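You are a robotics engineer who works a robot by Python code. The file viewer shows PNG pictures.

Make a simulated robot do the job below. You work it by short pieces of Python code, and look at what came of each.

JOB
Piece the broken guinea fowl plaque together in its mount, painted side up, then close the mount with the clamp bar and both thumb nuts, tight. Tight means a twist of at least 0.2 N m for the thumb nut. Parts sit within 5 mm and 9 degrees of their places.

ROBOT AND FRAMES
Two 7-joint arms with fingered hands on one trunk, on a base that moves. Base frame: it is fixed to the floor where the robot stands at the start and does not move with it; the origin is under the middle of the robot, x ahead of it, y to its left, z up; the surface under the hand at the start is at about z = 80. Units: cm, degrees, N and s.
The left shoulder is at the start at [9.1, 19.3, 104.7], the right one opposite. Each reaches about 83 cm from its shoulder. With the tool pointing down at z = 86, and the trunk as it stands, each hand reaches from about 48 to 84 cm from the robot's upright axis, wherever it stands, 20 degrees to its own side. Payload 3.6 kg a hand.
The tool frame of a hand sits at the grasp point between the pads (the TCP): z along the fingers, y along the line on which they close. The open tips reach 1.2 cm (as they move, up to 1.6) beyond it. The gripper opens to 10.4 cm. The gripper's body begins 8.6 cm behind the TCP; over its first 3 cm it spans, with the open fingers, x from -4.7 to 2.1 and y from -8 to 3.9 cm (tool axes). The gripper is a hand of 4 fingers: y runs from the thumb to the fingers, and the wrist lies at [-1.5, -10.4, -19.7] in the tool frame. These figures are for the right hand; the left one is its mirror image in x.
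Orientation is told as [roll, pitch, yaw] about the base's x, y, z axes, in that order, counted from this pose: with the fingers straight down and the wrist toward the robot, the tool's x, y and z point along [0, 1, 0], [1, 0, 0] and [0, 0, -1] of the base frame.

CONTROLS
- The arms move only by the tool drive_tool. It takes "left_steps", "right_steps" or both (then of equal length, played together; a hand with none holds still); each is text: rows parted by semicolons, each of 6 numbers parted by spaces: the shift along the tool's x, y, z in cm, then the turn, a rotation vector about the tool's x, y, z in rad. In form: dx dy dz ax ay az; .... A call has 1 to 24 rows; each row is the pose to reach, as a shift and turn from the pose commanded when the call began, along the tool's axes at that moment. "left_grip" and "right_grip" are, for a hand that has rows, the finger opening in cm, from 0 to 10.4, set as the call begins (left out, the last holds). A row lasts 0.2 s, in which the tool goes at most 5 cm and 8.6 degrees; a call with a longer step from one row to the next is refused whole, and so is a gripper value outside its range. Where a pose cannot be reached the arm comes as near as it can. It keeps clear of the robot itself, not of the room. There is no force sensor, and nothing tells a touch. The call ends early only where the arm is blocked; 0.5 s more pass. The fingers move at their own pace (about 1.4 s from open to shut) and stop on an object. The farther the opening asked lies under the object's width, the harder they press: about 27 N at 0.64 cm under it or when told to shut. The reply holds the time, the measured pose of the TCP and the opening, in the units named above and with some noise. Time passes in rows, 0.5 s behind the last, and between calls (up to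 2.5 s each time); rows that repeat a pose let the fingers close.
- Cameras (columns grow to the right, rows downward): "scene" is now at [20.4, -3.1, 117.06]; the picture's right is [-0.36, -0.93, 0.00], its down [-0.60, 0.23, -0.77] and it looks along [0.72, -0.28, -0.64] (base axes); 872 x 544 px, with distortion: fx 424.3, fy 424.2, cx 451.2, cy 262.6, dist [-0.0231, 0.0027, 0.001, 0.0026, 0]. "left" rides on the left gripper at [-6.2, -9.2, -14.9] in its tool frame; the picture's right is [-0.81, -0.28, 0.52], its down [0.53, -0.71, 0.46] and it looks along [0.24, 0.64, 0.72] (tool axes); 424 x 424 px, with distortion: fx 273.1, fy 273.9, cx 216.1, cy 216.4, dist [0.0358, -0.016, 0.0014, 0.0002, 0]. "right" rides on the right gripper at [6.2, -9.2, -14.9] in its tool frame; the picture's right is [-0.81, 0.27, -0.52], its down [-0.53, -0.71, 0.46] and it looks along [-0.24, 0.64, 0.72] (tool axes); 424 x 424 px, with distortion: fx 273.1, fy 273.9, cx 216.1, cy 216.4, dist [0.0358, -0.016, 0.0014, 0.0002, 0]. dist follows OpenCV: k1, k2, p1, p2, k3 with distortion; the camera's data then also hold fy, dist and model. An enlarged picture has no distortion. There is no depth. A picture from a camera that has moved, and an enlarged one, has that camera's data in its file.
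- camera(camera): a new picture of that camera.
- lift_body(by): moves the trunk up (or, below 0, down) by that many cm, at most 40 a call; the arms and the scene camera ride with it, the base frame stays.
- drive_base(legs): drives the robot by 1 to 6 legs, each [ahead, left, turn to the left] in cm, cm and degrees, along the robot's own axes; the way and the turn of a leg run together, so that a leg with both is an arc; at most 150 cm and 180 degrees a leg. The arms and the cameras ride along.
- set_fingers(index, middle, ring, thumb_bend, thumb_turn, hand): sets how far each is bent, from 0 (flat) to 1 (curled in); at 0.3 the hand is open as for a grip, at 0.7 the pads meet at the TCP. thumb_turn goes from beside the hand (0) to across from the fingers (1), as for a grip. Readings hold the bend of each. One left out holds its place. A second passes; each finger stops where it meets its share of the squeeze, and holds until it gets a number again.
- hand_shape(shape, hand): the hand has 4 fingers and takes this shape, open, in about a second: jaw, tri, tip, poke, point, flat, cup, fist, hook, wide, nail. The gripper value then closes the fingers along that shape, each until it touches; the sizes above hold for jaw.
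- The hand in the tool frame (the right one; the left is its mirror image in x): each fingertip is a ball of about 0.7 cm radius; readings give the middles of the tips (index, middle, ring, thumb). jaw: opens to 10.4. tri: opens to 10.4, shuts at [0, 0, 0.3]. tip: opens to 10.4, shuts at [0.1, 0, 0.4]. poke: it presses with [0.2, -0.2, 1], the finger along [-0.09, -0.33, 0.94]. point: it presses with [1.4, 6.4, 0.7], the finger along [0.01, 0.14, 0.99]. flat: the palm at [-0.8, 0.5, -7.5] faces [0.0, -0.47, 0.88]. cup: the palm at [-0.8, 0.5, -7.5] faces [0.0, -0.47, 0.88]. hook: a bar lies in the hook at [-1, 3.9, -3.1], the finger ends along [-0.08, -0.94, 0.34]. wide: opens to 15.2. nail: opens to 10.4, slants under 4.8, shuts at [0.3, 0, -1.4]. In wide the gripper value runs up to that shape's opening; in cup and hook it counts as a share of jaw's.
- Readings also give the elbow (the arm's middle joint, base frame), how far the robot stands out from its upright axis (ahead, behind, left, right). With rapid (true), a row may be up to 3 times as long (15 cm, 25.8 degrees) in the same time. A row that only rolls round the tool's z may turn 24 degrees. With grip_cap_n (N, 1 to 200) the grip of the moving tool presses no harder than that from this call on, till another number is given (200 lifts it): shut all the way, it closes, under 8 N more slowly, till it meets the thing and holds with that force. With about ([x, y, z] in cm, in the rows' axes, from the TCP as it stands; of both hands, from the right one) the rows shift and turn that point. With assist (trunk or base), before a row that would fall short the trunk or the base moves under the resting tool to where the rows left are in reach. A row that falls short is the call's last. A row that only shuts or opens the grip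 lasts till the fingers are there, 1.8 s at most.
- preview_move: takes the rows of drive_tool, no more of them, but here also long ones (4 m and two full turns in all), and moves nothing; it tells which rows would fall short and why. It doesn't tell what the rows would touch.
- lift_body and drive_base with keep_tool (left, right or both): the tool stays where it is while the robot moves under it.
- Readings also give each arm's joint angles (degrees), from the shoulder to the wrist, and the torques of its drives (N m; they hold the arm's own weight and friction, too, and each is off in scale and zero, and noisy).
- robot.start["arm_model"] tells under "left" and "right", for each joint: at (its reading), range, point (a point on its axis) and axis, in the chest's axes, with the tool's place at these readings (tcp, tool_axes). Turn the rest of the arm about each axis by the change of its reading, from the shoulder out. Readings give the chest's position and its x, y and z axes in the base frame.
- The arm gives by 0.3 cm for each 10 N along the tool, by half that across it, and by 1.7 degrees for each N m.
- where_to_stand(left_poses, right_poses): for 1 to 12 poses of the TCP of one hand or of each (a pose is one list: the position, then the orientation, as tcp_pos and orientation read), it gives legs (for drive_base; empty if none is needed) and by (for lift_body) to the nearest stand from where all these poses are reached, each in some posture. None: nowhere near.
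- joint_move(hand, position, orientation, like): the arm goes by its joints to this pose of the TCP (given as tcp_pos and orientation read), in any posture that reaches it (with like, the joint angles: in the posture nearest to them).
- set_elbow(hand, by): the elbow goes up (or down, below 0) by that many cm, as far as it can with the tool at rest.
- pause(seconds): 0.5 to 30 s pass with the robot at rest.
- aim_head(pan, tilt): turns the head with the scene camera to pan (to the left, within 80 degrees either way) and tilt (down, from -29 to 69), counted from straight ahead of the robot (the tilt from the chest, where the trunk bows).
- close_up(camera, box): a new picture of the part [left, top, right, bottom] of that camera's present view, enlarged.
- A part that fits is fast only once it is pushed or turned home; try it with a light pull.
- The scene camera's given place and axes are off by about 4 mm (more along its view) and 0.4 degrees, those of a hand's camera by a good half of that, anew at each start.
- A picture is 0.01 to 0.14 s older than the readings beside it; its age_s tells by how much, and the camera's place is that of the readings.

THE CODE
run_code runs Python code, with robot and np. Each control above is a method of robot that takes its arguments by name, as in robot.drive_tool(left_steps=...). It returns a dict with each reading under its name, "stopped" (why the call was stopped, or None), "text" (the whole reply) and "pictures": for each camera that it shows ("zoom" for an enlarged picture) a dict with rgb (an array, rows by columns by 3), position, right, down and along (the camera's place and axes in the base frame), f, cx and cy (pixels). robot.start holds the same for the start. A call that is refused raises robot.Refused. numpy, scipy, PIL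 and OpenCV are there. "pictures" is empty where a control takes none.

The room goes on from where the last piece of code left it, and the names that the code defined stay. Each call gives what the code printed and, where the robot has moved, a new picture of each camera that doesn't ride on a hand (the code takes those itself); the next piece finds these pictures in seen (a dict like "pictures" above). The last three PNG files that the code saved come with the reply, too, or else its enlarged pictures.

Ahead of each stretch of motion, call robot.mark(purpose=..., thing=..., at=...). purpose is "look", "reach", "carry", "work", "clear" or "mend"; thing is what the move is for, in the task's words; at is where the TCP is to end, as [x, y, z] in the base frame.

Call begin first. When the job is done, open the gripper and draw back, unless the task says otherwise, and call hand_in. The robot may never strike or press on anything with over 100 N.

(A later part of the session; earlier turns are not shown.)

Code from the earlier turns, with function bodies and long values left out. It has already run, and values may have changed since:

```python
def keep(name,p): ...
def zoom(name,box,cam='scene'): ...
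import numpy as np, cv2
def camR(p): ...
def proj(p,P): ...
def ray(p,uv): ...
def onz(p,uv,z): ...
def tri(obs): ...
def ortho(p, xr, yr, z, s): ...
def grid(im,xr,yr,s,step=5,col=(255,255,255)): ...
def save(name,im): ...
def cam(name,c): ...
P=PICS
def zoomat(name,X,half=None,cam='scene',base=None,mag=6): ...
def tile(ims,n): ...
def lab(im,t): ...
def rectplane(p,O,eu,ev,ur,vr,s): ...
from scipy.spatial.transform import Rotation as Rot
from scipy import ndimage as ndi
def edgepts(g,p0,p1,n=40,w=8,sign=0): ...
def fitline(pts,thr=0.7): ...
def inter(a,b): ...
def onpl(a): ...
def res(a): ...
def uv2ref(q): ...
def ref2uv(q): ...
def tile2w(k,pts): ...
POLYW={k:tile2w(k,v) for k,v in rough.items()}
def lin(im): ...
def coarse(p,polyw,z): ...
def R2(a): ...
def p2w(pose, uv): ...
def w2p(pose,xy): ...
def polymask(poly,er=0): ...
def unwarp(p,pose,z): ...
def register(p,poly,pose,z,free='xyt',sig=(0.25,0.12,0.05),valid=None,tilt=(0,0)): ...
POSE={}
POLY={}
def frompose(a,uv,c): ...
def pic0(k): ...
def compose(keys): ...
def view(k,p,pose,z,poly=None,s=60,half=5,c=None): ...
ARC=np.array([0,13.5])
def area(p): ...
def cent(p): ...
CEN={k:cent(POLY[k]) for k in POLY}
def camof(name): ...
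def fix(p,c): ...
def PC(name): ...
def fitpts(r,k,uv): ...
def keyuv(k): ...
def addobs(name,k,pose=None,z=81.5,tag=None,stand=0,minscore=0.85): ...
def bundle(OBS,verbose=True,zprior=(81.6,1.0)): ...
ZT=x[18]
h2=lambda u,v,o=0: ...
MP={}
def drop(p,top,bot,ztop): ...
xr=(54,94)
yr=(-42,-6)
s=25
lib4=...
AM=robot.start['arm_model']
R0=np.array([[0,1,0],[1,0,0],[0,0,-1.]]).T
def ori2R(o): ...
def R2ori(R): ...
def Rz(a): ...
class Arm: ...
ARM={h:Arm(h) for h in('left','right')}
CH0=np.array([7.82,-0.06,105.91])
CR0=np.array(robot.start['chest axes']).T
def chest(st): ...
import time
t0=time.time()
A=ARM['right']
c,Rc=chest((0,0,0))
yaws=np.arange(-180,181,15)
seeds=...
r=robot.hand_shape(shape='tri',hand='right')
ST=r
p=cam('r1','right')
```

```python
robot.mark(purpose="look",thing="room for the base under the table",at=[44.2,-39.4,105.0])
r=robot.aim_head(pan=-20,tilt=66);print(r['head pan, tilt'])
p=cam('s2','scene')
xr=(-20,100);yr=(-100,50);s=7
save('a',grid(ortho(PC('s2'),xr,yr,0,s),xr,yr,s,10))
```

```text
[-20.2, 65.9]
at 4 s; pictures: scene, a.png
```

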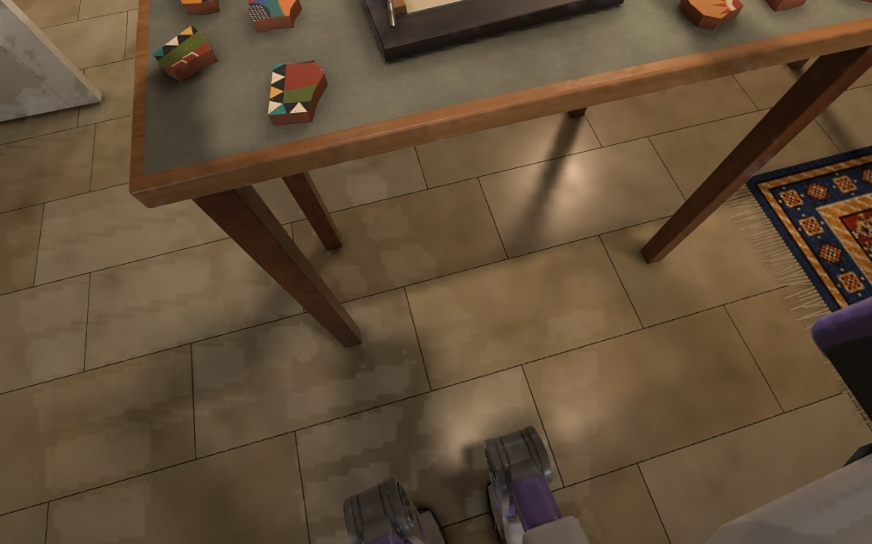

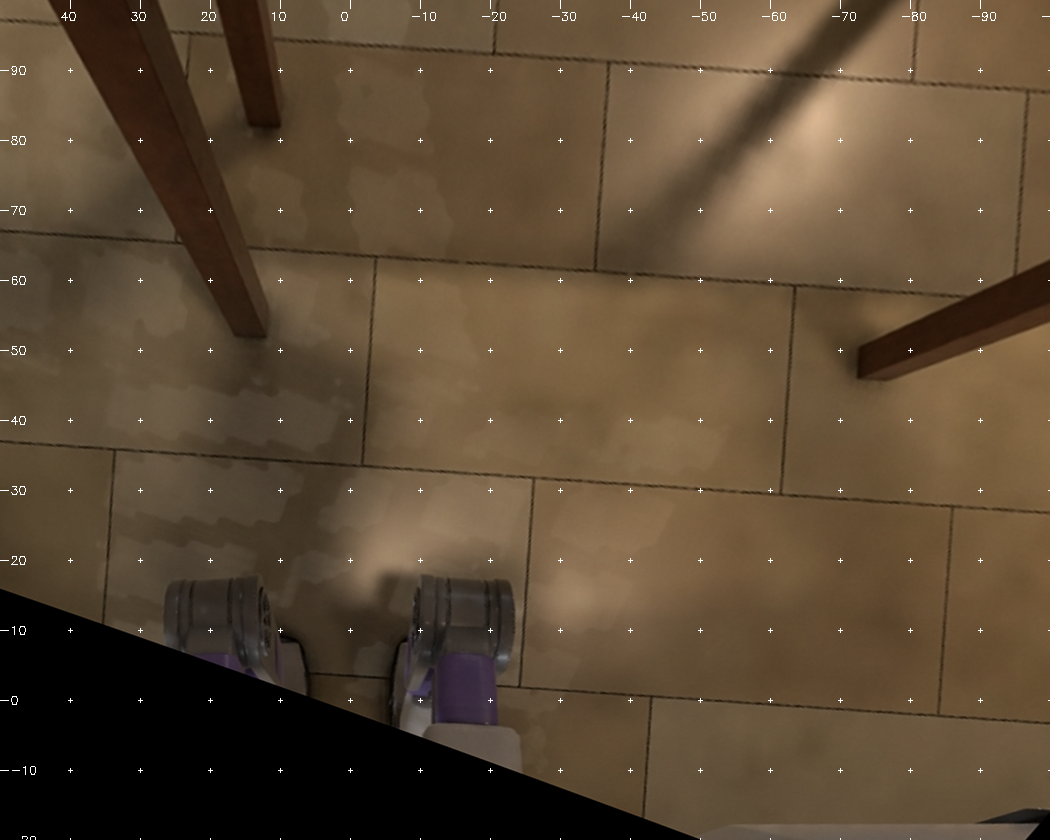

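```python
def height(p,bot,top,zb):
    X=onz(p,bot,zb)[0];v=ray(p,top)[0];t=np.dot(X[:2]-p['position'][:2],v[:2])/np.dot(v[:2],v[:2]);return X.round(1),round(p['position'][2]+t*v[2],1)
print('petals',height(PC('s0_right'),(272,266),(240,90),82.2),height(PC('s0_right'),(440,238),(414,67),82.2),height(PC('s0_right'),(113,150),(88,3),82.2),height(PC('s0'),(580,112),(565,66),82.2))
print('rack',onz(PC('s0_right'),[(253,296),(507,254),(0,90)],82.2).round(1))
print('discs',onz(PC('s1_far'),[(432,160),(570,187),(712,165)],79.7).round(1),onz(PC('s1_bar'),[(370,130),(545,181),(715,140)],79.7).round(1))
print('bowl',height(PC('s1'),(578,152),(590,70),83.5))
print('nuts',onz(PC('s1_bar'),[(403,141),(452,186)],82.5).round(1),'bar',onz(PC('s1_bar'),[(429,379),(710,192)],81.2).round(1))
lib5=r'''
def sdf(poly,q):
    q=np.asarray(q,float);a=poly;b=np.roll(poly,-1,0);e=b-a;d=q[...,None,:]-a
    t=np.clip((d*e).sum(-1)/(e*e).sum(-1),0,1);dist=np.linalg.norm(d-t[...,None]*e,axis=-1).min(-1)
    y=q[...,None,1];cr=((a[:,1]>y)!=(b[:,1]>y))&(q[...,None,0]<a[:,0]+(y-a[:,1])*e[:,0]/np.where(e[:,1]==0,1e-12,e[:,1]))
    return np.where(cr.sum(-1)%2==1,-dist,dist)
def dense(poly,h=0.2):
    return np.concatenate([np.linspace(a,b,max(2,int(np.linalg.norm(b-a)/h)+2))[:-1] for a,b in zip(poly,np.roll(poly,-1,0))])
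an=np.linspace(0,np.pi,60)
RIM=np.concatenate([[(12.15,0)],ARC+12.15*np.c_[np.cos(an),np.sin(an)],[(-12.15,0),(-10.65,0)],ARC+10.65*np.c_[np.cos(an[::-1]),np.sin(an[::-1])],[(10.65,0)]])
GU=np.arange(-16,16.001,0.05);GV=np.arange(-10,27.001,0.05);GG=np.stack(np.meshgrid(GU,GV,indexing='ij'),-1)
def field(poly): return np.concatenate([sdf(poly,GG[i:i+80]) for i in range(0,len(GU),80)])
def look(F,q): q=np.asarray(q);return ndi.map_coordinates(F,[(q[...,0]+16)/.05,(q[...,1]+10)/.05],order=1,mode='nearest')
def contacts(poly,c,psi,b):
    a=np.array([-np.sin(np.radians(psi)),np.cos(np.radians(psi))]);n=np.array([a[1],-a[0]]);out=[]
    ts=np.arange(7,0,-0.04)
    for off,sg in ((0,-1),(0.81,1),(-0.81,1)):
        q=c+(b+off)*n+sg*ts[:,None]*a;d=sdf(poly,q)-0.7;i=np.argmax(d<0)
        if i==0: return None
        t=ts[i-1]+(ts[i]-ts[i-1])*d[i-1]/(d[i-1]-d[i]);pc=c+(b+off)*n+sg*t*a
        g=sdf(poly,pc+np.array([[.01,0],[-.01,0],[0,.01],[0,-.01]]));g=np.array([g[0]-g[1],g[2]-g[3]]);g/=np.linalg.norm(g)
        out.append((pc,sg*t,np.degrees(np.arcsin(np.clip(g@n,-1,1)))))
    return out,a,n
def grasps(k):
    G=[]
    for psi in range(-180,180,5):
        bs=np.arange(-1.0,1.01,0.2);cs=[contacts(POLY[k],CEN[k],psi,b) for b in bs]
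        def bad(c):
            if c is None: return 99
            t,f1,f2=[o[2] for o in c[0]];return max(abs(t),abs(f1+f2)/2,0.6*max(abs(f1),abs(f2)))
        bd=[bad(c) for c in cs]
        for i in range(1,len(bs)-1):
            w=max(bd[i-1:i+2])
            if w<24:
                o,a,n=cs[i];yt=o[0][1];yf=(o[1][1]+o[2][1])/2
                G.append(dict(psi=psi,b=bs[i],ang=w,w=yf-yt-1.4,g=CEN[k]+bs[i]*n+a*(yf+yt)/2,tips=np.array([x[0] for x in o]),a=a,cost=w/10+abs(bs[i])*0.8))
    return G
DIRS=np.arange(-80,81,5)
def slidedirs(k,F):
    D=dense(POLY[k]);out={}
    for da in DIRS:
        d=np.array([np.sin(np.radians(da)),-np.cos(np.radians(da))]);L=np.arange(0,7.01,0.1)
        cl=look(F,D[None]+L[:,None,None]*d).min(1);out[da]=(d,L,cl)
    return out
def setdown(k,g,F,SD):
    sg=np.array([-1,1,1])[:,None];fp=np.concatenate([g['tips']+sg*g['a']*e for e in (0,.45,.9)]);best=None
    for da,(d,L,cl) in SD.items():
        ok=(np.minimum.accumulate(cl[3:])>0.05);ok=np.r_[False,False,False,ok]&(cl>0.3)&(cl[:3].min()>-0.03)
        fc=look(F,fp[None]+L[:,None,None]*d).min(1)-0.75;ok&=(fc>0.25)&(CEN[k][1]+L*d[1]>-2.3)
        if ok.any():
            i=np.argmax(ok)
            if best is None or L[i]<best[0]: best=(L[i],da,d*L[i])
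    return best
'''
open('lib5.py','w').write(lib5);exec(lib5)
t0=time.time()
FLD={k:field(POLY[k]) for k in POLY};FRIM=field(RIM)
FRIM=np.minimum(FRIM,np.minimum(*[np.linalg.norm(GG-[su,-1.33],axis=-1)-0.6 for su in(-12.6,12.6)]))
GR={k:grasps(k) for k in POLY};print(time.time()-t0)
def options(k,placed,show=True):
    F=FRIM
    for j in placed: F=np.minimum(F,FLD[j])
    SD=slidedirs(k,F);res={}
    for g in GR[k]:
        b=setdown(k,g,F,SD)
        if b is None: continue
        o=dict(g,L=b[0],da=b[1],off=b[2]);o['tot']=g['cost']+0.3*b[0]
        if g['psi'] not in res or o['tot']<res[g['psi']]['tot']: res[g['psi']]=o
    if show: print(k,'θ=%.0f'%((POSE[k][2]+180)%360-180) if k in POSE else '',' '.join(f"{p}:{o['ang']:.0f}°/w{o['w']:.1f}/L{o['L']:.1f}@{o['da']}" for p,o in res.items() if o['ang']<17))
    return res
ORDER='OMKGJNCPHDFEIBLAQ';OPT={}
for i,k in enumerate(ORDER): OPT[k]=options(k,ORDER[:i])
```

```text
petals (array([ 66.6, -57.2,  82.2]), np.float64(92.8)) (array([ 65.6, -70.4,  82.2]), np.float64(92.6)) (array([ 85.4, -58.5,  82.2]), np.float64(92.7)) (array([ 97.3, -62.5,  82.2]), np.float64(91.5))
rack [[ 64.  -53.5  82.2]
 [ 62.4 -72.7  82.2]
 [ 99.4 -57.   82.2]]
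discs [[  95.1 -103.8   79.7]
 [  85.5 -104.7   79.7]
 [  81.2 -113.4   79.7]] [[  64.1 -102.5   79.7]
 [  54.1 -101.5   79.7]
 [  49.7 -112.1   79.7]]
bowl (array([  57.2, -107.3,   83.5]), np.float64(102.3))
nuts [[ 58.8 -95.2  82.5]
 [ 54.4 -91.5  82.5]] bar [[  47.6  -76.1   81.2]
 [  46.1 -101.3   81.2]]
53.959587812423706
O θ=-157 -180:15°/w5.0/L2.4@5 -175:15°/w5.4/L2.5@-10 -20:16°/w5.3/L2.4@-10 -15:11°/w5.2/L2.4@-5 -10:13°/w5.0/L2.4@0 -5:14°/w5.0/L2.4@0 15:16°/w5.7/L2.5@0 20:11°/w5.8/L2.4@10 25:15°/w6.0/L2.4@15 30:16°/w6.1/L2.4@15 155:17°/w5.5/L2.4@-15 165:14°/w5.2/L2.4@-5 170:9°/w5.2/L2.4@-5 175:11°/w5.1/L2.5@-10
M θ=-107 
K θ=105 
G θ=-135 -130:16°/w5.9/L1.6@-35 -115:15°/w5.4/L0.4@-10 -110:10°/w5.4/L0.4@-10 -105:11°/w5.4/L0.5@-20 -100:17°/w5.4/L0.7@-5 -95:17°/w5.5/L0.9@-15 -45:12°/w5.1/L2.6@-45 -40:7°/w5.0/L2.6@-40 -35:3°/w5.0/L2.6@-40 -30:6°/w5.0/L2.6@-40 -25:11°/w5.1/L2.6@-40 -20:16°/w5.2/L2.6@-35 60:15°/w5.5/L1.3@-20 65:15°/w5.3/L0.7@-30 70:13°/w5.3/L0.4@-10 75:12°/w5.0/L0.4@-10 125:16°/w5.3/L2.6@-50 130:16°/w5.2/L2.6@-50 135:12°/w5.1/L2.6@-50 140:8°/w5.0/L2.6@-50 145:6°/w5.1/L2.6@-40 150:4°/w5.1/L2.6@-40 155:6°/w5.1/L2.6@-40 160:11°/w5.1/L2.6@-40 165:16°/w5.2/L2.6@-40
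J θ=-69 
N θ=82 
C θ=-180 -180:6°/w7.5/L2.6@5 -175:7°/w7.5/L2.6@5 -170:12°/w7.6/L2.6@5 -165:17°/w7.7/L2.6@10 -95:17°/w4.2/L2.7@65 -90:12°/w4.1/L2.7@65 -85:7°/w4.1/L2.7@65 -80:10°/w4.2/L2.7@65 -75:15°/w4.2/L2.7@65 -15:12°/w7.4/L2.9@10 -10:9°/w7.3/L2.8@5 -5:10°/w7.3/L2.7@5 0:11°/w7.4/L2.7@5 5:15°/w7.5/L2.7@5 10:16°/w7.7/L3.1@20 15:15°/w7.8/L3.2@25 20:16°/w7.9/L3.4@25 90:16°/w4.2/L2.7@65 95:11°/w4.1/L2.7@65 100:10°/w4.1/L2.7@65 105:15°/w4.2/L2.7@65 160:15°/w7.4/L2.5@35 165:12°/w7.3/L2.7@25 170:9°/w7.4/L3.0@15 175:14°/w7.3/L2.8@5
P θ=132 
H θ=170 
D θ=-79 -120:13°/w3.8/L2.5@40 -115:10°/w3.6/L2.6@30 -110:12°/w3.6/L2.6@30 -60:15°/w6.0/L2.5@-25 -35:16°/w5.2/L2.7@-25 -30:11°/w5.1/L2.7@-25 -25:13°/w5.0/L2.7@-25 -20:16°/w5.0/L2.7@-25 65:16°/w3.8/L2.6@35 70:17°/w3.8/L2.5@35 135:16°/w5.4/L2.6@-25 145:16°/w5.1/L2.7@-25 150:16°/w5.2/L2.7@-25
F θ=2 
E θ=-95 -120:11°/w6.6/L2.8@5 -115:7°/w6.6/L2.6@5 -110:8°/w6.6/L2.4@5 -105:13°/w6.7/L2.0@10 -75:17°/w6.2/L2.3@-30 -45:17°/w5.7/L2.6@-30 -30:15°/w5.2/L2.7@-20 -25:11°/w5.0/L2.7@-20 -20:16°/w5.0/L2.8@-15 -15:17°/w4.9/L2.8@-15 10:16°/w4.9/L2.6@10 100:15°/w6.7/L1.7@-20 105:13°/w6.6/L2.0@-35 125:14°/w5.6/L2.5@-35 145:15°/w5.4/L2.5@-35 150:15°/w5.2/L2.5@-35
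I θ=151 -115:14°/w5.5/L3.4@20 -110:9°/w5.5/L3.3@20 -105:14°/w5.5/L3.0@-10 -25:14°/w3.4/L2.7@-10 -20:9°/w3.3/L2.6@-10 -15:6°/w3.2/L2.6@-10 55:14°/w5.6/L4.0@20 60:11°/w5.5/L3.8@20 65:11°/w5.6/L3.8@20 70:5°/w5.6/L3.7@20 75:8°/w5.6/L3.5@20 80:11°/w5.7/L3.3@20 85:15°/w5.9/L3.1@-10 160:6°/w3.2/L2.6@-10 165:10°/w3.3/L2.5@-5 170:14°/w3.3/L2.6@-10
B θ=-14 -180:9°/w6.9/L2.5@5 -175:9°/w6.9/L2.5@5 -170:14°/w7.0/L2.5@5 -105:15°/w4.7/L5.9@10 -100:10°/w4.7/L5.4@15 -95:12°/w4.6/L4.8@15 -90:17°/w4.5/L4.1@15 -15:16°/w7.3/L4.6@5 -10:12°/w7.1/L2.6@5 -5:8°/w7.0/L2.6@5 0:5°/w7.0/L2.6@5 5:5°/w7.0/L2.6@5 10:10°/w7.1/L2.6@5 15:15°/w7.2/L2.6@10 75:15°/w4.5/L6.2@20 80:14°/w4.7/L6.3@20 100:15°/w5.4/L5.8@20 105:15°/w5.5/L5.3@15 175:5°/w6.9/L2.6@5
L θ=-42 -180:12°/w4.8/L2.5@-15 -175:17°/w4.9/L2.5@-10 -100:15°/w5.7/L3.1@-25 -95:10°/w5.6/L3.6@-20 -90:5°/w5.5/L4.1@-15 -85:5°/w5.6/L4.7@-15 -80:10°/w5.6/L4.9@-25 -75:15°/w5.7/L5.0@-25 -15:15°/w4.9/L2.5@-5 -10:10°/w4.8/L2.6@-15 -5:5°/w4.8/L2.6@-5 0:7°/w4.8/L2.6@-5 5:11°/w4.8/L2.5@-5 10:16°/w4.9/L3.1@-5 75:16°/w5.3/L2.6@-25 80:15°/w5.3/L2.9@-25 90:10°/w5.5/L2.8@-25 95:5°/w5.5/L3.1@-20 100:10°/w5.6/L3.9@-20 105:15°/w5.7/L4.6@-15 165:15°/w4.8/L2.5@-15 170:10°/w4.8/L2.5@-15 175:7°/w4.8/L2.5@-15
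A θ=-145 -180:15°/w4.5/L2.6@-5 -115:15°/w5.6/L2.5@60 -110:10°/w5.5/L2.5@60 -105:7°/w5.5/L2.5@70 -100:0°/w5.5/L2.5@70 -95:5°/w5.5/L2.5@70 -90:10°/w5.5/L2.6@65 -85:15°/w5.6/L2.6@60 -15:15°/w4.6/L2.6@-5 -10:10°/w4.5/L2.6@-5 -5:7°/w4.5/L2.6@-5 0:12°/w4.5/L2.6@-5 65:15°/w5.6/L2.5@65 70:10°/w5.5/L2.5@70 75:5°/w5.4/L2.5@70 80:7°/w5.4/L2.5@70 85:11°/w5.5/L2.5@70 90:10°/w5.6/L2.5@70 95:16°/w5.7/L2.5@70 105:17°/w6.1/L2.5@-5 165:15°/w4.5/L2.6@-5 170:10°/w4.5/L2.6@-5 175:10°/w4.5/L2.6@-5
Q  -105:15°/w5.6/L3.7@0 -100:15°/w5.4/L3.5@0 -95:10°/w5.4/L3.1@0 -90:10°/w5.4/L3.3@0 -85:15°/w5.5/L3.5@0 -15:15°/w3.7/L3.0@5 -10:15°/w3.7/L3.0@5 -5:13°/w3.9/L2.9@5 80:15°/w5.5/L4.1@0 85:10°/w5.4/L4.0@0 90:6°/w5.3/L3.6@0 95:15°/w5.4/L3.4@0 100:16°/w5.6/L3.0@5 165:15°/w3.8/L3.0@5 170:10°/w3.7/L2.9@5 175:13°/w3.7/L2.8@5
at 4 s; pictures: none, as the robot has not moved
```

```python
lib5=lib5.replace("ok=(np.minimum.accumulate(cl[3:])>0.05);ok=np.r_[False,False,False,ok]&(cl>0.3)&(cl[:3].min()>-0.03)",
"ok=(np.minimum.accumulate(cl[6:])>0.05);ok=np.r_[[False]*6,ok]&(cl>0.3)&(cl[:6].min()>min(cl[0],0.05)-0.02)")
exec(lib5);open('lib5.py','w').write(lib5)
for i,k in enumerate(ORDER):
    if k in 'MKJNPHF':
        F=FRIM
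        for j in ORDER[:i]: F=np.minimum(F,FLD[j])
        print(k,len(GR[k]),look(F,dense(POLY[k])).min().round(3),min(g['ang'] for g in GR[k]))
        OPT[k]=options(k,ORDER[:i])
```

```text
M 196 -0.058 4.792295694440823
M θ=-107 -135:15°/w5.4/L3.5@15 -130:16°/w5.3/L3.8@15 -125:15°/w5.1/L3.8@15 -120:10°/w5.1/L4.1@15 -115:10°/w5.0/L4.2@15 -110:5°/w5.1/L4.6@15 -105:10°/w5.1/L4.8@15 -100:15°/w5.1/L5.2@15 55:15°/w5.1/L4.3@15 60:10°/w5.1/L4.6@15 65:5°/w5.0/L4.9@15 70:8°/w5.0/L5.5@15 75:13°/w5.1/L6.0@15 80:11°/w5.2/L7.0@15
K 185 -0.096 3.068878459126605
K θ=105 -45:12°/w4.4/L5.9@5 -40:7°/w4.3/L5.2@5 -35:5°/w4.4/L4.7@5 -30:10°/w4.4/L4.4@5 -25:15°/w4.5/L4.1@5 40:17°/w7.9/L6.1@5 130:14°/w4.5/L4.9@5 135:9°/w4.4/L4.6@5 140:4°/w4.4/L4.3@5 145:3°/w4.4/L3.7@5 150:6°/w4.5/L3.7@5 155:11°/w4.6/L3.5@5
J 309 -0.003 2.9946167919166866
J θ=-69 
N 270 -0.067 5.006359394608257
N θ=82 -175:16°/w6.0/L2.8@-5 -170:6°/w5.9/L3.2@-5 -165:12°/w6.0/L3.2@-5 -160:17°/w6.1/L5.1@-5 0:16°/w6.2/L2.9@-5 5:11°/w6.0/L3.2@-5 10:7°/w6.0/L3.5@-5 15:5°/w5.9/L5.6@-5 165:17°/w7.0/L3.6@-10
P 245 -0.055 3.3989897083390117
P θ=132 -170:15°/w6.1/L3.3@20 -165:10°/w6.0/L3.1@20 -160:5°/w6.0/L2.8@20 -155:6°/w6.0/L2.7@20 -150:5°/w6.0/L2.7@20 -145:10°/w6.1/L2.7@30 -140:15°/w6.2/L2.8@40 -95:13°/w4.8/L3.7@55 -90:8°/w4.8/L3.8@55 -85:4°/w4.7/L3.9@55 -80:8°/w4.8/L4.0@55 -75:13°/w4.8/L3.9@55 0:17°/w5.8/L3.5@20 20:13°/w6.0/L3.8@30 25:12°/w6.0/L3.8@30 30:11°/w6.0/L4.0@30 35:16°/w6.1/L3.7@35 40:16°/w6.2/L3.8@35 85:13°/w4.9/L3.8@55 90:12°/w4.7/L3.9@55 95:7°/w4.7/L3.9@55 100:8°/w4.7/L3.8@55 105:13°/w4.8/L3.9@55
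H 304 -0.052 4.391769904908468
H θ=170 -145:14°/w5.2/L2.7@25 -140:9°/w5.2/L2.7@40 -135:12°/w5.2/L2.7@40 -130:17°/w5.2/L2.9@45 -110:17°/w4.9/L3.6@45 -40:15°/w5.1/L3.8@15 -35:10°/w5.1/L3.7@15 -30:11°/w5.1/L3.4@15 -25:4°/w5.2/L3.5@15 -20:7°/w5.2/L3.4@15 -15:12°/w5.3/L3.5@15 -10:15°/w5.4/L3.4@15 35:14°/w5.2/L3.1@35 40:9°/w5.1/L3.2@35 45:12°/w5.0/L3.4@35 55:17°/w4.9/L3.4@45 60:16°/w5.0/L3.5@45 65:17°/w5.0/L3.7@45 70:13°/w5.0/L3.7@45 150:12°/w4.9/L3.0@15 155:10°/w4.9/L3.1@15 160:14°/w5.1/L3.2@15
F 276 -0.06 3.0474909506002086
F θ=2 -180:6°/w6.0/L2.8@-10 -175:10°/w5.9/L2.8@-5 -170:15°/w5.9/L3.8@-5 -160:16°/w6.2/L6.2@-5 -10:15°/w5.9/L2.8@-10 -5:11°/w5.9/L2.7@-5 0:10°/w5.9/L3.4@-5 5:6°/w6.0/L3.4@-5 10:11°/w6.1/L3.9@-5 15:16°/w6.1/L6.4@-5 165:13°/w6.1/L2.7@-10 170:8°/w6.0/L2.7@-10 175:3°/w6.0/L2.7@-10
at 4 s; pictures: none, as the robot has not moved
```

```python
ORDER='OMKJGNCPHDFEIBLAQ'
for i,k in enumerate(ORDER):
    if k in 'JG': OPT[k]=options(k,ORDER[:i])
lib6=r'''
def track(h,q,Ps,Rs,c,Rc,it=6,gain=0.08,zel=99):
    """Ps (T,N,3), Rs (T,N,3,3) world; returns q(T,N,7), err, elbow"""
    A=ARM[h];q=np.array(np.broadcast_to(q,(Ps.shape[1],7)));mid=A.lim.mean(1);hw=(A.lim[:,1]-A.lim[:,0])/2;Q=[];E=[];EL=[]
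    for Pw,Rw in zip(Ps,Rs):
        p=(Pw-c)@Rc;R=Rc.T@Rw
        for k in range(it):
            pp,RR,pts,J=A.jac(q);e=np.c_[(p-pp)/30,Rot.from_matrix(R@RR.transpose(0,2,1)).as_rotvec()]
            Ji=J.transpose(0,2,1)@np.linalg.inv(J@J.transpose(0,2,1)+5e-4*np.eye(6));dq=np.einsum('nij,nj->ni',Ji,e)
            if k<it-2:
                g=-((q-mid)/hw)**7*gain*3
                ez=pts[:,3]@Rc[2]+c[2];axs=J[:,3:].transpose(0,2,1);Je=np.cross(axs[:,:3],pts[:,3:4]-pts[:,:3])@Rc[2]
                g[:,:3]+=Je*np.clip(zel-ez,0,6)[:,None]*0.001
                dq+=g-np.einsum('nij,nj->ni',Ji@J,g)
            dq*=np.minimum(1,0.15/np.maximum(np.abs(dq).max(1,keepdims=True),1e-9));q=np.clip(q+dq,A.lim[:,0],A.lim[:,1])
        pp,RR,pts,axs=A.fk(q);E.append(np.linalg.norm(p-pp,axis=1)+20*np.linalg.norm(Rot.from_matrix(R@RR.transpose(0,2,1)).as_rotvec(),axis=1));Q.append(q.copy());EL.append(pts[:,3]@Rc.T+c)
    return np.array(Q),np.array(E),np.array(EL)
def yawR(y): y=np.asarray(y,float);return (Rot.from_euler('z',y.reshape(-1,1),degrees=True).as_matrix()@R0).reshape(y.shape+(3,3))
'''
open('lib6.py','w').write(lib6);exec(lib6)
XS=np.arange(25,80,5);YS=np.arange(35,-71,-7.5)
def yawmap(h,q0,p0,z=82.5,sg=1):
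    g=np.array([(x,sg*y,z) for x in XS for y in YS]);az=np.degrees(np.arctan2(g[:,1]+sg*19,g[:,0]-9))+sg*10
    c,Rc=chest((0,0,0));s=np.linspace(0,1,25)[:,None,None]
    Ps=p0+(g-p0)*s;Q,E,EL=track(h,q0,Ps,yawR(az*s[:,:,0]),c,Rc);ok0=E[-1]<0.15;out=[]
    for d in(-1,1):
        ya=az+d*np.arange(0,220,5)[:,None];Q2,E2,EL2=track(h,Q[-1],np.broadcast_to(g,ya.shape+(3,)),yawR(ya),c,Rc)
        good=np.cumprod((E2<0.15)&(EL2[...,2]>92)&(ARM[h].margin(Q2)>2),0).sum(0);out.append(np.where(ok0&(good>0),az+d*5*(good-1),np.nan))
    out=np.array(out).reshape(2,len(XS),len(YS))
    print('x\\y '+''.join(f'{sg*y:10.0f}' for y in YS))
    for i,x in enumerate(XS): print(f'{x:3d} '+''.join('        --' if np.isnan(out[0,i,j]) else f' {out[0,i,j]:4.0f}:{out[1,i,j]:4.0f}' for j in range(len(YS))))
    return out
YR=yawmap('right',np.radians(ST['right_joint angles']),np.array(ST['right_tcp_pos']))
YL=yawmap('left',np.radians(ST['left_joint angles']),np.array(ST['left_tcp_pos']),sg=-1)
```

```text
J θ=-69 -180:13°/w5.6/L2.6@-5 -175:15°/w5.7/L2.6@-5 -115:16°/w4.9/L2.6@65 -110:15°/w4.7/L2.6@55 -105:12°/w4.6/L2.6@55 -100:11°/w4.6/L2.6@55 -95:4°/w4.5/L2.6@60 -40:17°/w5.9/L2.7@-5 -35:16°/w5.8/L2.7@-5 -30:15°/w5.7/L2.7@-5 -25:12°/w5.6/L2.7@-5 -20:7°/w5.5/L2.7@-5 -15:3°/w5.4/L2.7@-5 -10:6°/w5.5/L2.7@-5 -5:10°/w5.5/L2.7@-5 0:13°/w5.6/L2.7@0 70:11°/w4.6/L2.7@60 75:6°/w4.6/L2.7@60 80:7°/w4.6/L2.6@65 85:10°/w4.7/L2.6@60 90:15°/w4.7/L2.6@60 145:15°/w5.7/L2.5@25 150:10°/w5.6/L2.7@-5 155:7°/w5.5/L2.7@-5 160:6°/w5.5/L2.7@-5 165:6°/w5.5/L2.7@-5 170:4°/w5.5/L2.6@-5 175:8°/w5.5/L2.6@-5
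G θ=-135 -130:16°/w5.9/L2.9@45 -115:15°/w5.4/L3.2@45 -110:10°/w5.4/L3.7@40 -105:11°/w5.4/L4.0@25 -100:17°/w5.4/L3.7@30 -95:17°/w5.5/L3.3@30 -45:12°/w5.1/L3.6@5 -40:7°/w5.0/L3.6@5 -35:3°/w5.0/L3.6@5 -30:6°/w5.0/L3.6@5 -25:11°/w5.1/L3.6@5 -20:16°/w5.2/L3.6@5 60:15°/w5.5/L3.3@45 65:15°/w5.3/L3.5@45 70:13°/w5.3/L3.5@45 125:16°/w5.3/L2.7@5 130:16°/w5.2/L3.2@5 135:12°/w5.1/L3.5@5 140:8°/w5.0/L3.6@5 145:6°/w5.1/L3.6@5 150:4°/w5.1/L3.5@5 155:6°/w5.1/L3.5@5 160:11°/w5.1/L3.5@5 165:16°/w5.2/L3.4@5
x\y         35        28        20        12         5        -2       -10       -18       -25       -32       -40       -48       -55       -62       -70
 25         --        --        --        --        --        --        --        --        --        --        --        -- -116: 104 -130:  85 -153:  47
 30         --        --        --        --        --        --        --        --        --        --        --  -44: 131 -110: 110 -129: 106 -193:  37
 35         --        --        --        --        --        --        --        --        --        --        --  -98: 177 -114: 156 -214:  86 -173:  32
 40         --        --        --        --        --        --        --        --        --        -- -129: 191 -168: 172 -194: 146 -190:  65 -154:  21
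 45         --        --        --        --        --   20: 120  -21: 149  -63: 187  -99: 216 -116: 204 -145: 185 -173: 167 -200: 100 -165:  50 -140:  10
 50         --        --        --        --        --   22: 102  -18: 132  -58: 157 -103: 202 -133: 197 -157: 178 -185: 120 -171:  69 -142:  33 -116:  -1
 55         --        --        --        --        --        --  -14: 111  -48: 132  -87: 143 -121: 154 -145: 120 -152:  83 -138:  52 -123:  17  -93: -18
 60         --        --        --        --        --        --   -5:  85  -38: 102  -72: 108  -95: 105 -112:  88 -119:  61 -115:  30  -95:  -0        --
 65         --        --        --        --        --        --   19:  54  -23:  77  -51:  84  -74:  76  -91:  59  -92:  38  -88:  12        --        --
 70         --        --        --        --        --        --        --    6:  46  -31:  54  -52:  48  -64:  36  -65:  15  -51: -21        --        --
 75         --        --        --        --        --        --        --        --        --  -12:  13  -23:  -3        --        --        --        --
x\y        -35       -28       -20       -12        -5         2        10        18        25        32        40        48        55        62        70
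 25         -- -146: -56 -188: -28 -233: -68        --        --        --        --        --        --        --        -- -159: 206  -95: 220  -47: 168
 30         -- -146: -41 -187: -12 -246:  24        --        --        --        --        --        --        -- -141:  44 -120: 165  -91: 149  -37: 158
 35         -- -141: -31 -181:   4 -250:  50 -268: -53        --        --        --        --        --        -- -132: 108 -111: 124  -81: 139  -32: 173
 40         -- -131: -21 -172:  13 -240:  65 -263:  62        --        --        --        --        -- -151:  84 -127:  98 -106: 119  -65: 135  -21: 154
 45         -- -122: -17 -157:  23 -201:  69 -249:  81 -250:  75 -239:  76 -227:  88 -216:  99 -204: 116 -155:  85 -122: 103  -95: 120  -50: 165  -10: 135
 50         -- -104: -19 -134:  26 -168:  67 -195: 100 -232:  93 -232:  93 -222: 103 -212: 113 -187: 128 -138: 147 -110: 165  -69: 161  -33: 142    1: 116
 55         --  -85: -25 -115:  20 -139:  61 -158: 107 -175: 115 -181: 114 -182: 118 -163: 127 -139: 141 -115: 160  -83: 152  -52: 143  -17: 123   18:  93
 60         --        --  -92:  13 -112:  48 -125:  85 -138: 107 -145: 125 -142: 138 -128: 142 -110: 145  -88: 142  -61: 134  -30: 115    0:  95        --
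 65         --        --  -65:  -5  -84:  31  -98:  62 -106:  89 -104: 106 -102: 118  -94: 121  -76: 124  -59: 116  -38: 107  -12:  93        --        --
 70         --        --        --  -57:  13  -71:  39  -75:  60  -78:  77  -76:  89  -64:  96  -53:  92  -36:  89  -15:  80        --        --        --
 75         --        --        --        --  -35:  10  -49:  36  -48:  52  -46:  59  -40:  65  -28:  67   -7:  58        --        --        --        --
at 4 s; pictures: none, as the robot has not moved
```

```python
lib7=r'''
def upd(r):
    global ST
    if 'right_tcp_pos' in r: ST=r
    if r.get('stopped'): print('STOPPED:',r['stopped'])
    return r
def cur(h): return np.array(ST[h+'_tcp_pos'],float),ori2R(ST[h+'_orientation'])
YAW={'left':0.,'right':0.}
def curyaw(h):
    R=cur(h)[1];y=np.degrees(np.arctan2(R[1,1],R[0,1]));hd=ST['robot x, y, heading'][2]
    y=y-hd;y+=360*np.round((YAW[h]-y)/360);YAW[h]=y;return y+hd
def base(): return np.array(ST['robot x, y, heading'],float)
def rowstr(h,poses,frm=None):
    p0,Rc=cur(h) if frm is None else frm;rows=[]
    for p,R in poses:
        rows.append(' '.join(f'{v:.4f}' for v in np.r_[Rc.T@(np.asarray(p)-p0),Rot.from_matrix(Rc.T@R).as_rotvec()]))
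    return '; '.join(rows)
def rel(st,p,yaw): return np.r_[R2(-st[2])@(np.array(p[:2])-st[:2]),p[2]],yaw-st[2]
def unrel(st,p,yaw): return np.r_[R2(st[2])@np.array(p[:2])+st[:2],p[2]],yaw+st[2]
def preview(h,rp):
    """rp: list of (x,y,z,yaw) relative to the base"""
    b=base();ps=[unrel(b,w[:3],w[3]) for w in rp]
    return robot.preview_move(**{h+'_steps':rowstr(h,[(p,yawR(y)) for p,y in ps])})
'''
open('lib7.py','w').write(lib7);exec(lib7)
t0=time.time()
r=preview('right',[(50,-30,95,20),(52,-10,86,50),(50,10,83,60),(50,20,83,60)]);print(r, time.time()-t0)
r=preview('right',[(50,-35,95,0),(54,-46,83,-60),(54,-46,83,-120),(54,-46,83,-150),(54,-46,83,-170)]);print(r['text'])
r=preview('right',[(50,-35,95,0),(54,-20,83,60),(54,-20,83,120),(54,-20,83,135),(54,-20,83,150),(54,-20,83,170)]);print(r['text'])
r=preview('right',[(50,-35,95,0),(54,-20,83,-30),(54,-20,83,-60),(54,-20,83,-80),(54,-20,83,-100),(54,-20,83,-120)]);print(r['text'])
```

```text
{'stopped': None, 'text': 'right hand would fall short: row 3, 4 (row 3: joint 2 at its end (1 is at the shoulder); short by 7.2 cm and 4.0 degrees; another posture of the arm reaches the last pose; with assist the robot looks for a place from which the rows are in reach)\nright fingertips at the last pose, as now bent (base frame): [[51.9, 25.5, 82.6], [53.5, 24.7, 82.5], [51.6, 18.2, 88.4], [46.8, 14.8, 82.7]]', 'right hand would fall short': 'row 3, 4 (row 3: joint 2 at its end (1 is at the shoulder); short by 7.2 cm and 4.0 degrees; another posture of the arm reaches the last pose; with assist the robot looks for a place from which the rows are in reach)', 'right fingertips at the last pose, as now bent (base frame)': [[51.9, 25.5, 82.6], [53.5, 24.7, 82.5], [51.6, 18.2, 88.4], [46.8, 14.8, 82.7]], 'pictures': {}} 0.7211241722106934
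every row is in reach
right fingertips at the last pose, as now bent (base frame): [[48.3, -47.9, 82.7], [47.9, -46.1, 82.6], [54.1, -43.4, 88.5], [59.8, -44.9, 82.8]]
right hand would fall short: row 6 (row 6: joint 2 at its end (1 is at the shoulder); short by 0.2 cm and 17.0 degrees; another posture of the arm reaches the last pose; with assist the robot looks for a place from which the rows are in reach)
right fingertips at the last pose, as now bent (base frame): [[48.0, -19.8, 82.6], [48.2, -18.1, 82.5], [54.9, -17.6, 88.4], [59.7, -21.0, 82.8]]
right hand would fall short: row 5, 6 (row 5: joint 2, 6 at its end (1 is at the shoulder); short by 0.2 cm and 10.0 degrees; another posture of the arm reaches the last pose; with assist the robot looks for a place from which the rows are in reach)
right fingertips at the last pose, as now bent (base frame): [[51.7, -25.4, 82.7], [50.1, -24.6, 82.6], [52.0, -18.1, 88.4], [56.8, -14.8, 82.7]]
at 4 s; pictures: scene
```

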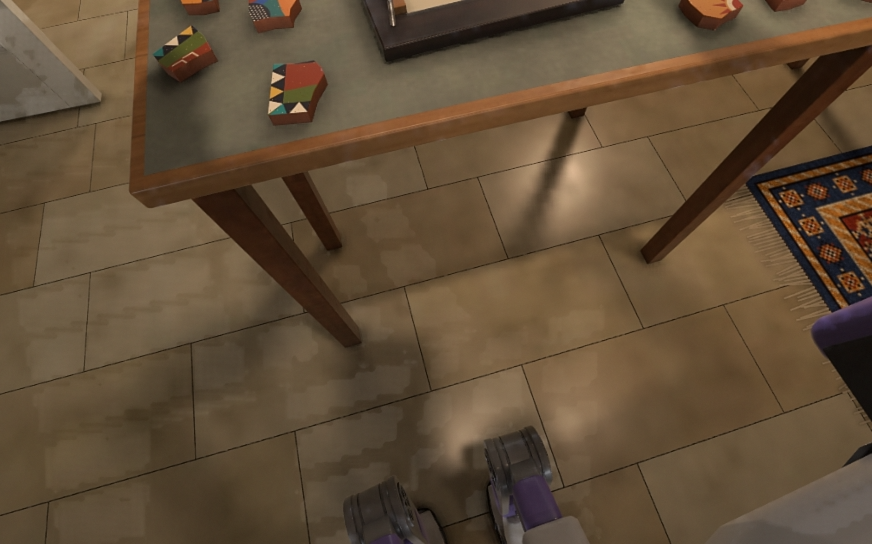

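```python
c,Rc=chest((0,0,0))
def iksol(h,p,yaw,seeds,null=0.3):
    q,e,pts=ARM[h].ik(Rc.T@(np.array(p)-c),Rc.T@yawR(yaw),np.radians(seeds),it=120,null=null)
    for a,b,d in zip(q,e,pts): print(np.degrees(a).round(0),b.round(2),(d[3]@Rc.T+c).round(0))
    return q
q=iksol('right',(55,-20,90),0,[[120,45,57,90,-74,-80,-70],[120,45,57,90,74,-80,-70],[120,45,-57,90,74,-80,70],[120,45,-57,90,74,-80,-70],[120,45,57,90,74,-80,70],[120,45,-57,90,-74,-80,70],[120,45,57,90,-74,80,70]])
ql=iksol('left',(55,20,90),0,[[137,29,-57,109,74,-115,70]])
print(robot.start['arm_model']['right']['axis'])
```

```text
[  81.  -19.   18.  119.  -24. -115.  -29.] 3.4 [ 33. -10.  86.]
[122.  59. -76. 119.  62. -82.  60.] 0.0 [ 28. -45. 104.]
[123.  59. -77. 119.  62. -81.  60.] 0.0 [ 28. -45. 105.]
[123.  59. -77. 119.  62. -81.  60.] 0.0 [ 28. -45. 104.]
[122.  59. -76. 119.  62. -81.  60.] 0.0 [ 28. -45. 104.]
[122.  59. -76. 119.  62. -81.  60.] 0.0 [ 28. -45. 104.]
[  77.    5.    0.  120. -164.  115.  172.] 11.23 [ 32. -22.  83.]
[123.  59. -77. 119.  62. -81.  60.] 0.0 [ 28.  45. 105.]
[[0.0, -1.0, 0.0], [-0.8017, 0.0, -0.5978], [-0.0496, -0.9966, 0.0665], [-0.948, 0.0679, 0.3109], [0.31, 0.4179, 0.854], [0.1254, -0.9083, 0.399], [0.9537, -0.0005, -0.3008]]
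at 4 s; pictures: none, as the robot has not moved
```

```python
print('panel',onz(PC('s0'),[(115,312),(0,330)],0).round(0),height(PC('s0'),(115,312),(0,145),0))
QN=np.radians([123,59,-77,119,62,-81,60])
XS=np.arange(25,80.1,2.5);YS=np.arange(-72.5,35.1,2.5)
def yawmap2(z):
    g=np.array([(x,y,z) for x in XS for y in YS]);az=np.degrees(np.arctan2(g[:,1]+19,g[:,0]-9))+10+np.clip(50-np.hypot(g[:,1]+19,g[:,0]-9),0,40)*2.5
    c,Rc=chest((0,0,0));s=np.linspace(0,1,25)[:,None,None];p0=np.array([55,-20,90.])
    Q,E,EL=track('right',QN,p0+(g-p0)*s,yawR(az*s[:,:,0]),c,Rc);ok0=E[-1]<0.15;out=[]
    for d in(-1,1):
        ya=az+d*np.arange(0,220,5)[:,None];Q2,E2,EL2=track('right',Q[-1],np.broadcast_to(g,ya.shape+(3,)),yawR(ya),c,Rc)
        good=np.cumprod((E2<0.15)&(EL2[...,2]>95)&(ARM['right'].margin(Q2)>4)&(Q2[...,3]>np.radians(28)),0).sum(0);out.append(np.where(ok0&(good>0),az+d*5*(good-1),-d*999))
    return np.array(out).reshape(2,len(XS),len(YS))
t0=time.time();YM=yawmap2(82.5);YM2=yawmap2(90);print(time.time()-t0)
YMM=np.array([np.maximum(YM[0],YM2[0]),np.minimum(YM[1],YM2[1])])
def yrange(h,st,xy):
    st=np.atleast_2d(st);d=np.array(xy)[:2]-st[:,:2];a=np.radians(st[:,2]);x=d[:,0]*np.cos(a)+d[:,1]*np.sin(a);y=-d[:,0]*np.sin(a)+d[:,1]*np.cos(a)
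    if h=='left': y=-y
    ii=[(x-XS[0])/2.5,(y-YS[0])/2.5]
    lo=ndi.map_coordinates(YMM[0],ii,order=1,cval=999);hi=ndi.map_coordinates(YMM[1],ii,order=1,cval=-999)
    if h=='left': lo,hi=-hi,-lo
    return lo+st[:,2],hi+st[:,2]
print('x\\y '+''.join(f'{y:10.0f}' for y in YS[::3]))
for i in range(0,len(XS),2): print(f'{XS[i]:3.0f} '+''.join('        --' if YMM[0,i,j]>YMM[1,i,j] else f' {YMM[0,i,j]:4.0f}:{YMM[1,i,j]:4.0f}' for j in range(0,len(YS),3)))
```

```text
panel [[169.  78.   0.]
 [174. 118.  -0.]] (array([169.2,  78.3,   0. ]), np.float64(67.6))
35.35179829597473
x\y        -72       -65       -58       -50       -42       -35       -28       -20       -12        -5         2        10        18        25        32
 25  -163:  22 -218:  62 -207:  88  -35: 165    8: 188        --        --        --        --        --  121: 306   98: 243   27: 197   53: 153        --
 30  -134:  16 -150:  60 -146:  84 -129: 106   -2: 123        --        --        --        --        --  101: 291   70: 255   10: 195   38: 153        --
 35  -129:  11 -121:  54 -122:  78 -106:  99  -20: 115   22: 132   49: 154        --        --   84: 274   70: 260  -44: 231   -7: 193   24: 149        --
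 40  -140:   5 -111:  44 -100:  75  -85:  95  -69: 111    0: 130   29: 154   46: 191   58: 223   54: 234  -55: 225  -63: 207  -20: 180   15: 140   69:  84
 45  -121:  -6 -117:  28  -97:  68  -80:  90  -66: 104  -52: 123  -16: 149   13: 173   19: 194  -70: 200  -74: 196  -77: 183  -30: 165   11: 126        --
 50  -103: -23 -128:  17 -103:  52  -87:  83  -73: 102  -66: 119  -91: 139  -99: 156  -90: 170  -89: 176  -93: 172  -75: 165  -33: 142    7: 112        --
 55         -- -110:   0 -130:  35 -104:  66  -92:  93  -96: 114 -127: 128 -116: 144 -113: 152 -108: 152  -95: 150  -68: 137  -27: 118   14:  94        --
 60         --  -77: -22 -107:  18 -121:  44 -120:  70 -112:  98 -114: 116 -116: 124 -108: 132 -100: 130  -82: 123  -55: 110  -19:  96   26:  66        --
 65         --        --  -80: -10  -99:  21 -108:  47 -116:  69 -109:  86 -106:  94  -98: 102  -86:  99  -69:  96  -38:  82   -2:  68        --        --
 70         --        --        --  -67:  -2  -81:  24  -90:  45  -88:  57  -86:  69  -74:  71  -62:  73  -46:  69  -20:  55        --        --        --
 75         --        --        --        --        --  -59:  11  -62:  28  -56:  39  -49:  46  -33:  42   -7:  28        --        --        --        --
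 80         --        --        --        --        --        --        --        --        --        --        --        --        --        --        --
at 4 s; pictures: none, as the robot has not moved
```

```python
ZT=81.2;ZTAB=79.7;ZB=81.8;ZM=ZB+1.5
def wrap(a): return (np.asarray(a)+180)%360-180
for k in 'ABCDEFGHIJKLMNOP':
    p=PC(('l0_' if k in 'ABCDE' else 's1_')+k)
    raw=P[('l0_' if k in 'ABCDE' else 's1_')+k];cw=onz(p,proj(raw,np.r_[p2w(POSE[k],CEN[k]),81.5]),ZT)[0,:2]
    po=POSE[k].copy();po[:2]+=cw-p2w(po,CEN[k])
    poly=POLY[k] if k!='O' else w2p(POSE['O'],POLYW['O'])
    r=register(p,poly,po,ZT);POSE[k]=r['pose'];POSE[k][2]=wrap(POSE[k][2]);print(k,p2w(POSE[k],CEN[k]).round(2),POSE[k][2].round(1),round(r['score'],3))
th=-105;POSE['Q']=np.r_[np.array([99.5,-83.5])-R2(th)@np.array([CEN['Q'][1],-CEN['Q'][0]]),th]
MOUNT=np.array([61.46,-23.14,-0.35])
STS=np.array([(x,y,t) for x in (2,8,14,20,24,28,32) for y in np.arange(-75,11,5) for t in (-30,-15,0,15,30) if x<=24 or -55<=y<=-5],float)
def stcost(a,b):
    d=np.linalg.norm(a[:,None,:2]-b[None,:,:2],axis=-1);t=np.abs(a[:,None,2]-b[None,:,2]);return np.where(d+t>0.01,1.5+d/25+t/25,0)
TC=stcost(STS,STS)
def fityaw(h,sts,xys,yaw,mg=8):
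    lo=np.max([yrange(h,sts,q)[0] for q in xys],0)+mg;hi=np.min([yrange(h,sts,q)[1] for q in xys],0)-mg
    mid=(lo+hi)/2;y=yaw+360*np.round((mid-yaw)/360);ok=(y>=lo)&(y<=hi)
    return y,np.where(ok,(np.abs(y-sts[:,2]-(10 if h=='right' else -10))/150)**2+0.3*np.exp(-np.minimum(y-lo,hi-y).clip(0)/10),np.inf)
def planall(order,st0,OPT,hands=None):
    V=stcost(np.array([st0]),STS)[0];back=[];first=True
    for k in order:
        Va=V if first else (V[:,None]+TC).min(0);Ba=None if first else (V[:,None]+TC).argmin(0);first=False
        best=np.full(len(STS),np.inf);info=[None]*len(STS)
        for h in (hands or {}).get(k,('right','left')):
            for psi,o in OPT[k].items():
                if o['ang']>17.5: continue
                y1,c1=fityaw(h,STS,[p2w(POSE[k],o['g'])],psi+POSE[k][2]);y2,c2=fityaw(h,STS,[p2w(MOUNT,o['g']+o['off']),p2w(MOUNT,CEN[k])],psi+MOUNT[2])
                i1=np.where(np.isfinite(c1))[0];i2=np.where(np.isfinite(c2))[0]
                if len(i1)==0 or len(i2)==0: continue
                M=(Va+c1)[i1,None]+TC[np.ix_(i1,i2)]+c2[None,i2]+o['tot']+np.abs((y2-STS[:,2])[None,i2]-(y1-STS[:,2])[i1,None])/180
                for jj,j in enumerate(i2):
                    i=M[:,jj].argmin()
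                    if M[i,jj]<best[j]: best[j]=M[i,jj];info[j]=(h,psi,i1[i],y1[i1[i]],y2[j])
        back.append((Ba,info));V=best
    j=V.argmin();print('cost',V[j]);out=[]
    for k,(Ba,info) in zip(order[::-1],back[::-1]):
        h,psi,i,y1,y2=info[j];out.append((k,h,psi,STS[i],y1,STS[j],y2))
        if Ba is not None: j=Ba[i]
    for k,h,psi,a,y1,b,y2 in out[::-1]:
        o=OPT[k][psi];print(k,h,'psi',psi,'pick',a,round(y1),'rel',rel(a,np.r_[p2w(POSE[k],o['g']),0],y1)[0][:2].round(0),'place',b,round(y2),'rel',rel(b,np.r_[p2w(MOUNT,o['g']+o['off']),0],y2)[0][:2].round(0),f"ang {o['ang']:.0f} w {o['w']:.1f} L {o['L']:.1f}@{o['da']}")
    return out[::-1]
t0=time.time();PLAN=planall(ORDER,(0,0,0),OPT);print(time.time()-t0)
```

```text
A [65.61 12.02] -144.9 0.991
B [55.69  1.52] -14.0 0.997
C [76.85  9.9 ] -179.8 0.998
D [69.14  1.84] -79.1 0.998
E [89.03 -2.32] -94.6 0.995
F [104.27 -45.8 ] 2.3 0.99
G [ 86.77 -45.96] -134.4 0.996
H [ 72.51 -48.3 ] 170.8 0.996
I [ 62.55 -46.68] 151.2 0.994
J [ 52.39 -46.59] -69.0 0.993
K [ 53.21 -57.43] 105.9 0.997
L [ 50.13 -67.31] -42.0 0.998
M [ 56.46 -81.37] -106.3 0.993
N [ 69.04 -88.24] 82.0 0.988
O [ 80.41 -90.86] -156.4 0.99
P [ 96.84 -94.7 ] 132.5 0.968
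cost 63.13762212949359
O right psi 110 pick [ 28. -20.   0.] -46 rel [ 52. -71.] place [ 28. -20.   0.] 110 rel [54. -1.] ang 17 w 8.6 L 2.0@-35
M right psi 65 pick [ 28. -20.   0.] -41 rel [ 28. -61.] place [ 28. -20.   0.] 65 rel [46.  2.] ang 5 w 5.0 L 4.9@15
K right psi -35 pick [ 20. -20.   0.] 71 rel [ 33. -37.] place [ 20. -20.   0.] -35 rel [56. -9.] ang 5 w 4.4 L 4.7@5
J left psi -15 pick [ 20. -20.   0.] -84 rel [ 32. -27.] place [ 20. -20.   0.] -15 rel [55. -1.] ang 3 w 5.4 L 2.7@-5
G right psi 140 pick [ 20. -20.   0.] 6 rel [ 67. -26.] place [ 28. -40.  15.] 140 rel [48.  1.] ang 8 w 5.0 L 3.6@5
N right psi 5 pick [ 28. -40.  15.] 87 rel [ 27. -57.] place [ 28. -40.  15.] 5 rel [45. -2.] ang 11 w 6.0 L 3.2@-5
C left psi -85 pick [ 28. -40.  15.] 95 rel [60. 36.] place [ 28. -40.  15.] -85 rel [47. 11.] ang 7 w 4.1 L 2.7@65
P right psi -160 pick [ 28. -40.  15.] -27 rel [ 52. -71.] place [ 32. -35.  15.] 200 rel [41.  5.] ang 5 w 6.0 L 2.8@20
H right psi -25 pick [ 24. -45.  15.] 146 rel [ 46. -16.] place [ 24. -45.  15.] -25 rel [49.  8.] ang 4 w 5.2 L 3.5@15
D left psi 65 pick [ 24. -45.  15.] -14 rel [56. 34.] place [ 24. -45.  15.] 65 rel [47.  4.] ang 16 w 3.8 L 2.6@35
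F right psi 5 pick [ 24. -45.  15.] 7 rel [ 77. -22.] place [ 24. -45.  15.] 5 rel [44.  2.] ang 6 w 6.0 L 3.4@-5
E left psi 105 pick [ 24. -45.  15.] 10 rel [74. 24.] place [ 20. -55.  15.] 105 rel [54. 22.] ang 13 w 6.6 L 2.0@-35
I left psi -110 pick [ 20. -55.  15.] 41 rel [43. -3.] place [ 20. -55.  15.] -110 rel [49. 15.] ang 9 w 5.5 L 3.3@20
B left psi 5 pick [ 20. -55.  15.] -9 rel [49. 45.] place [ 20. -55.  15.] 5 rel [51. 27.] ang 5 w 7.0 L 2.6@5
L left psi -5 pick [ 20. -55.  15.] -47 rel [ 26. -20.] place [ 20. -55.  15.] -5 rel [46. 13.] ang 5 w 4.8 L 2.6@-5
A left psi -105 pick [ 20. -55.  15.] 110 rel [62. 53.] place [ 20. -55.  15.] -105 rel [50. 21.] ang 7 w 5.5 L 2.5@70
Q right psi 90 pick [ 20. -55.  15.] -15 rel [ 69. -48.] place [ 20. -55.  15.] 90 rel [46. 18.] ang 6 w 5.3 L 3.6@0
2.0222699642181396
at 4 s; pictures: none, as the robot has not moved
```

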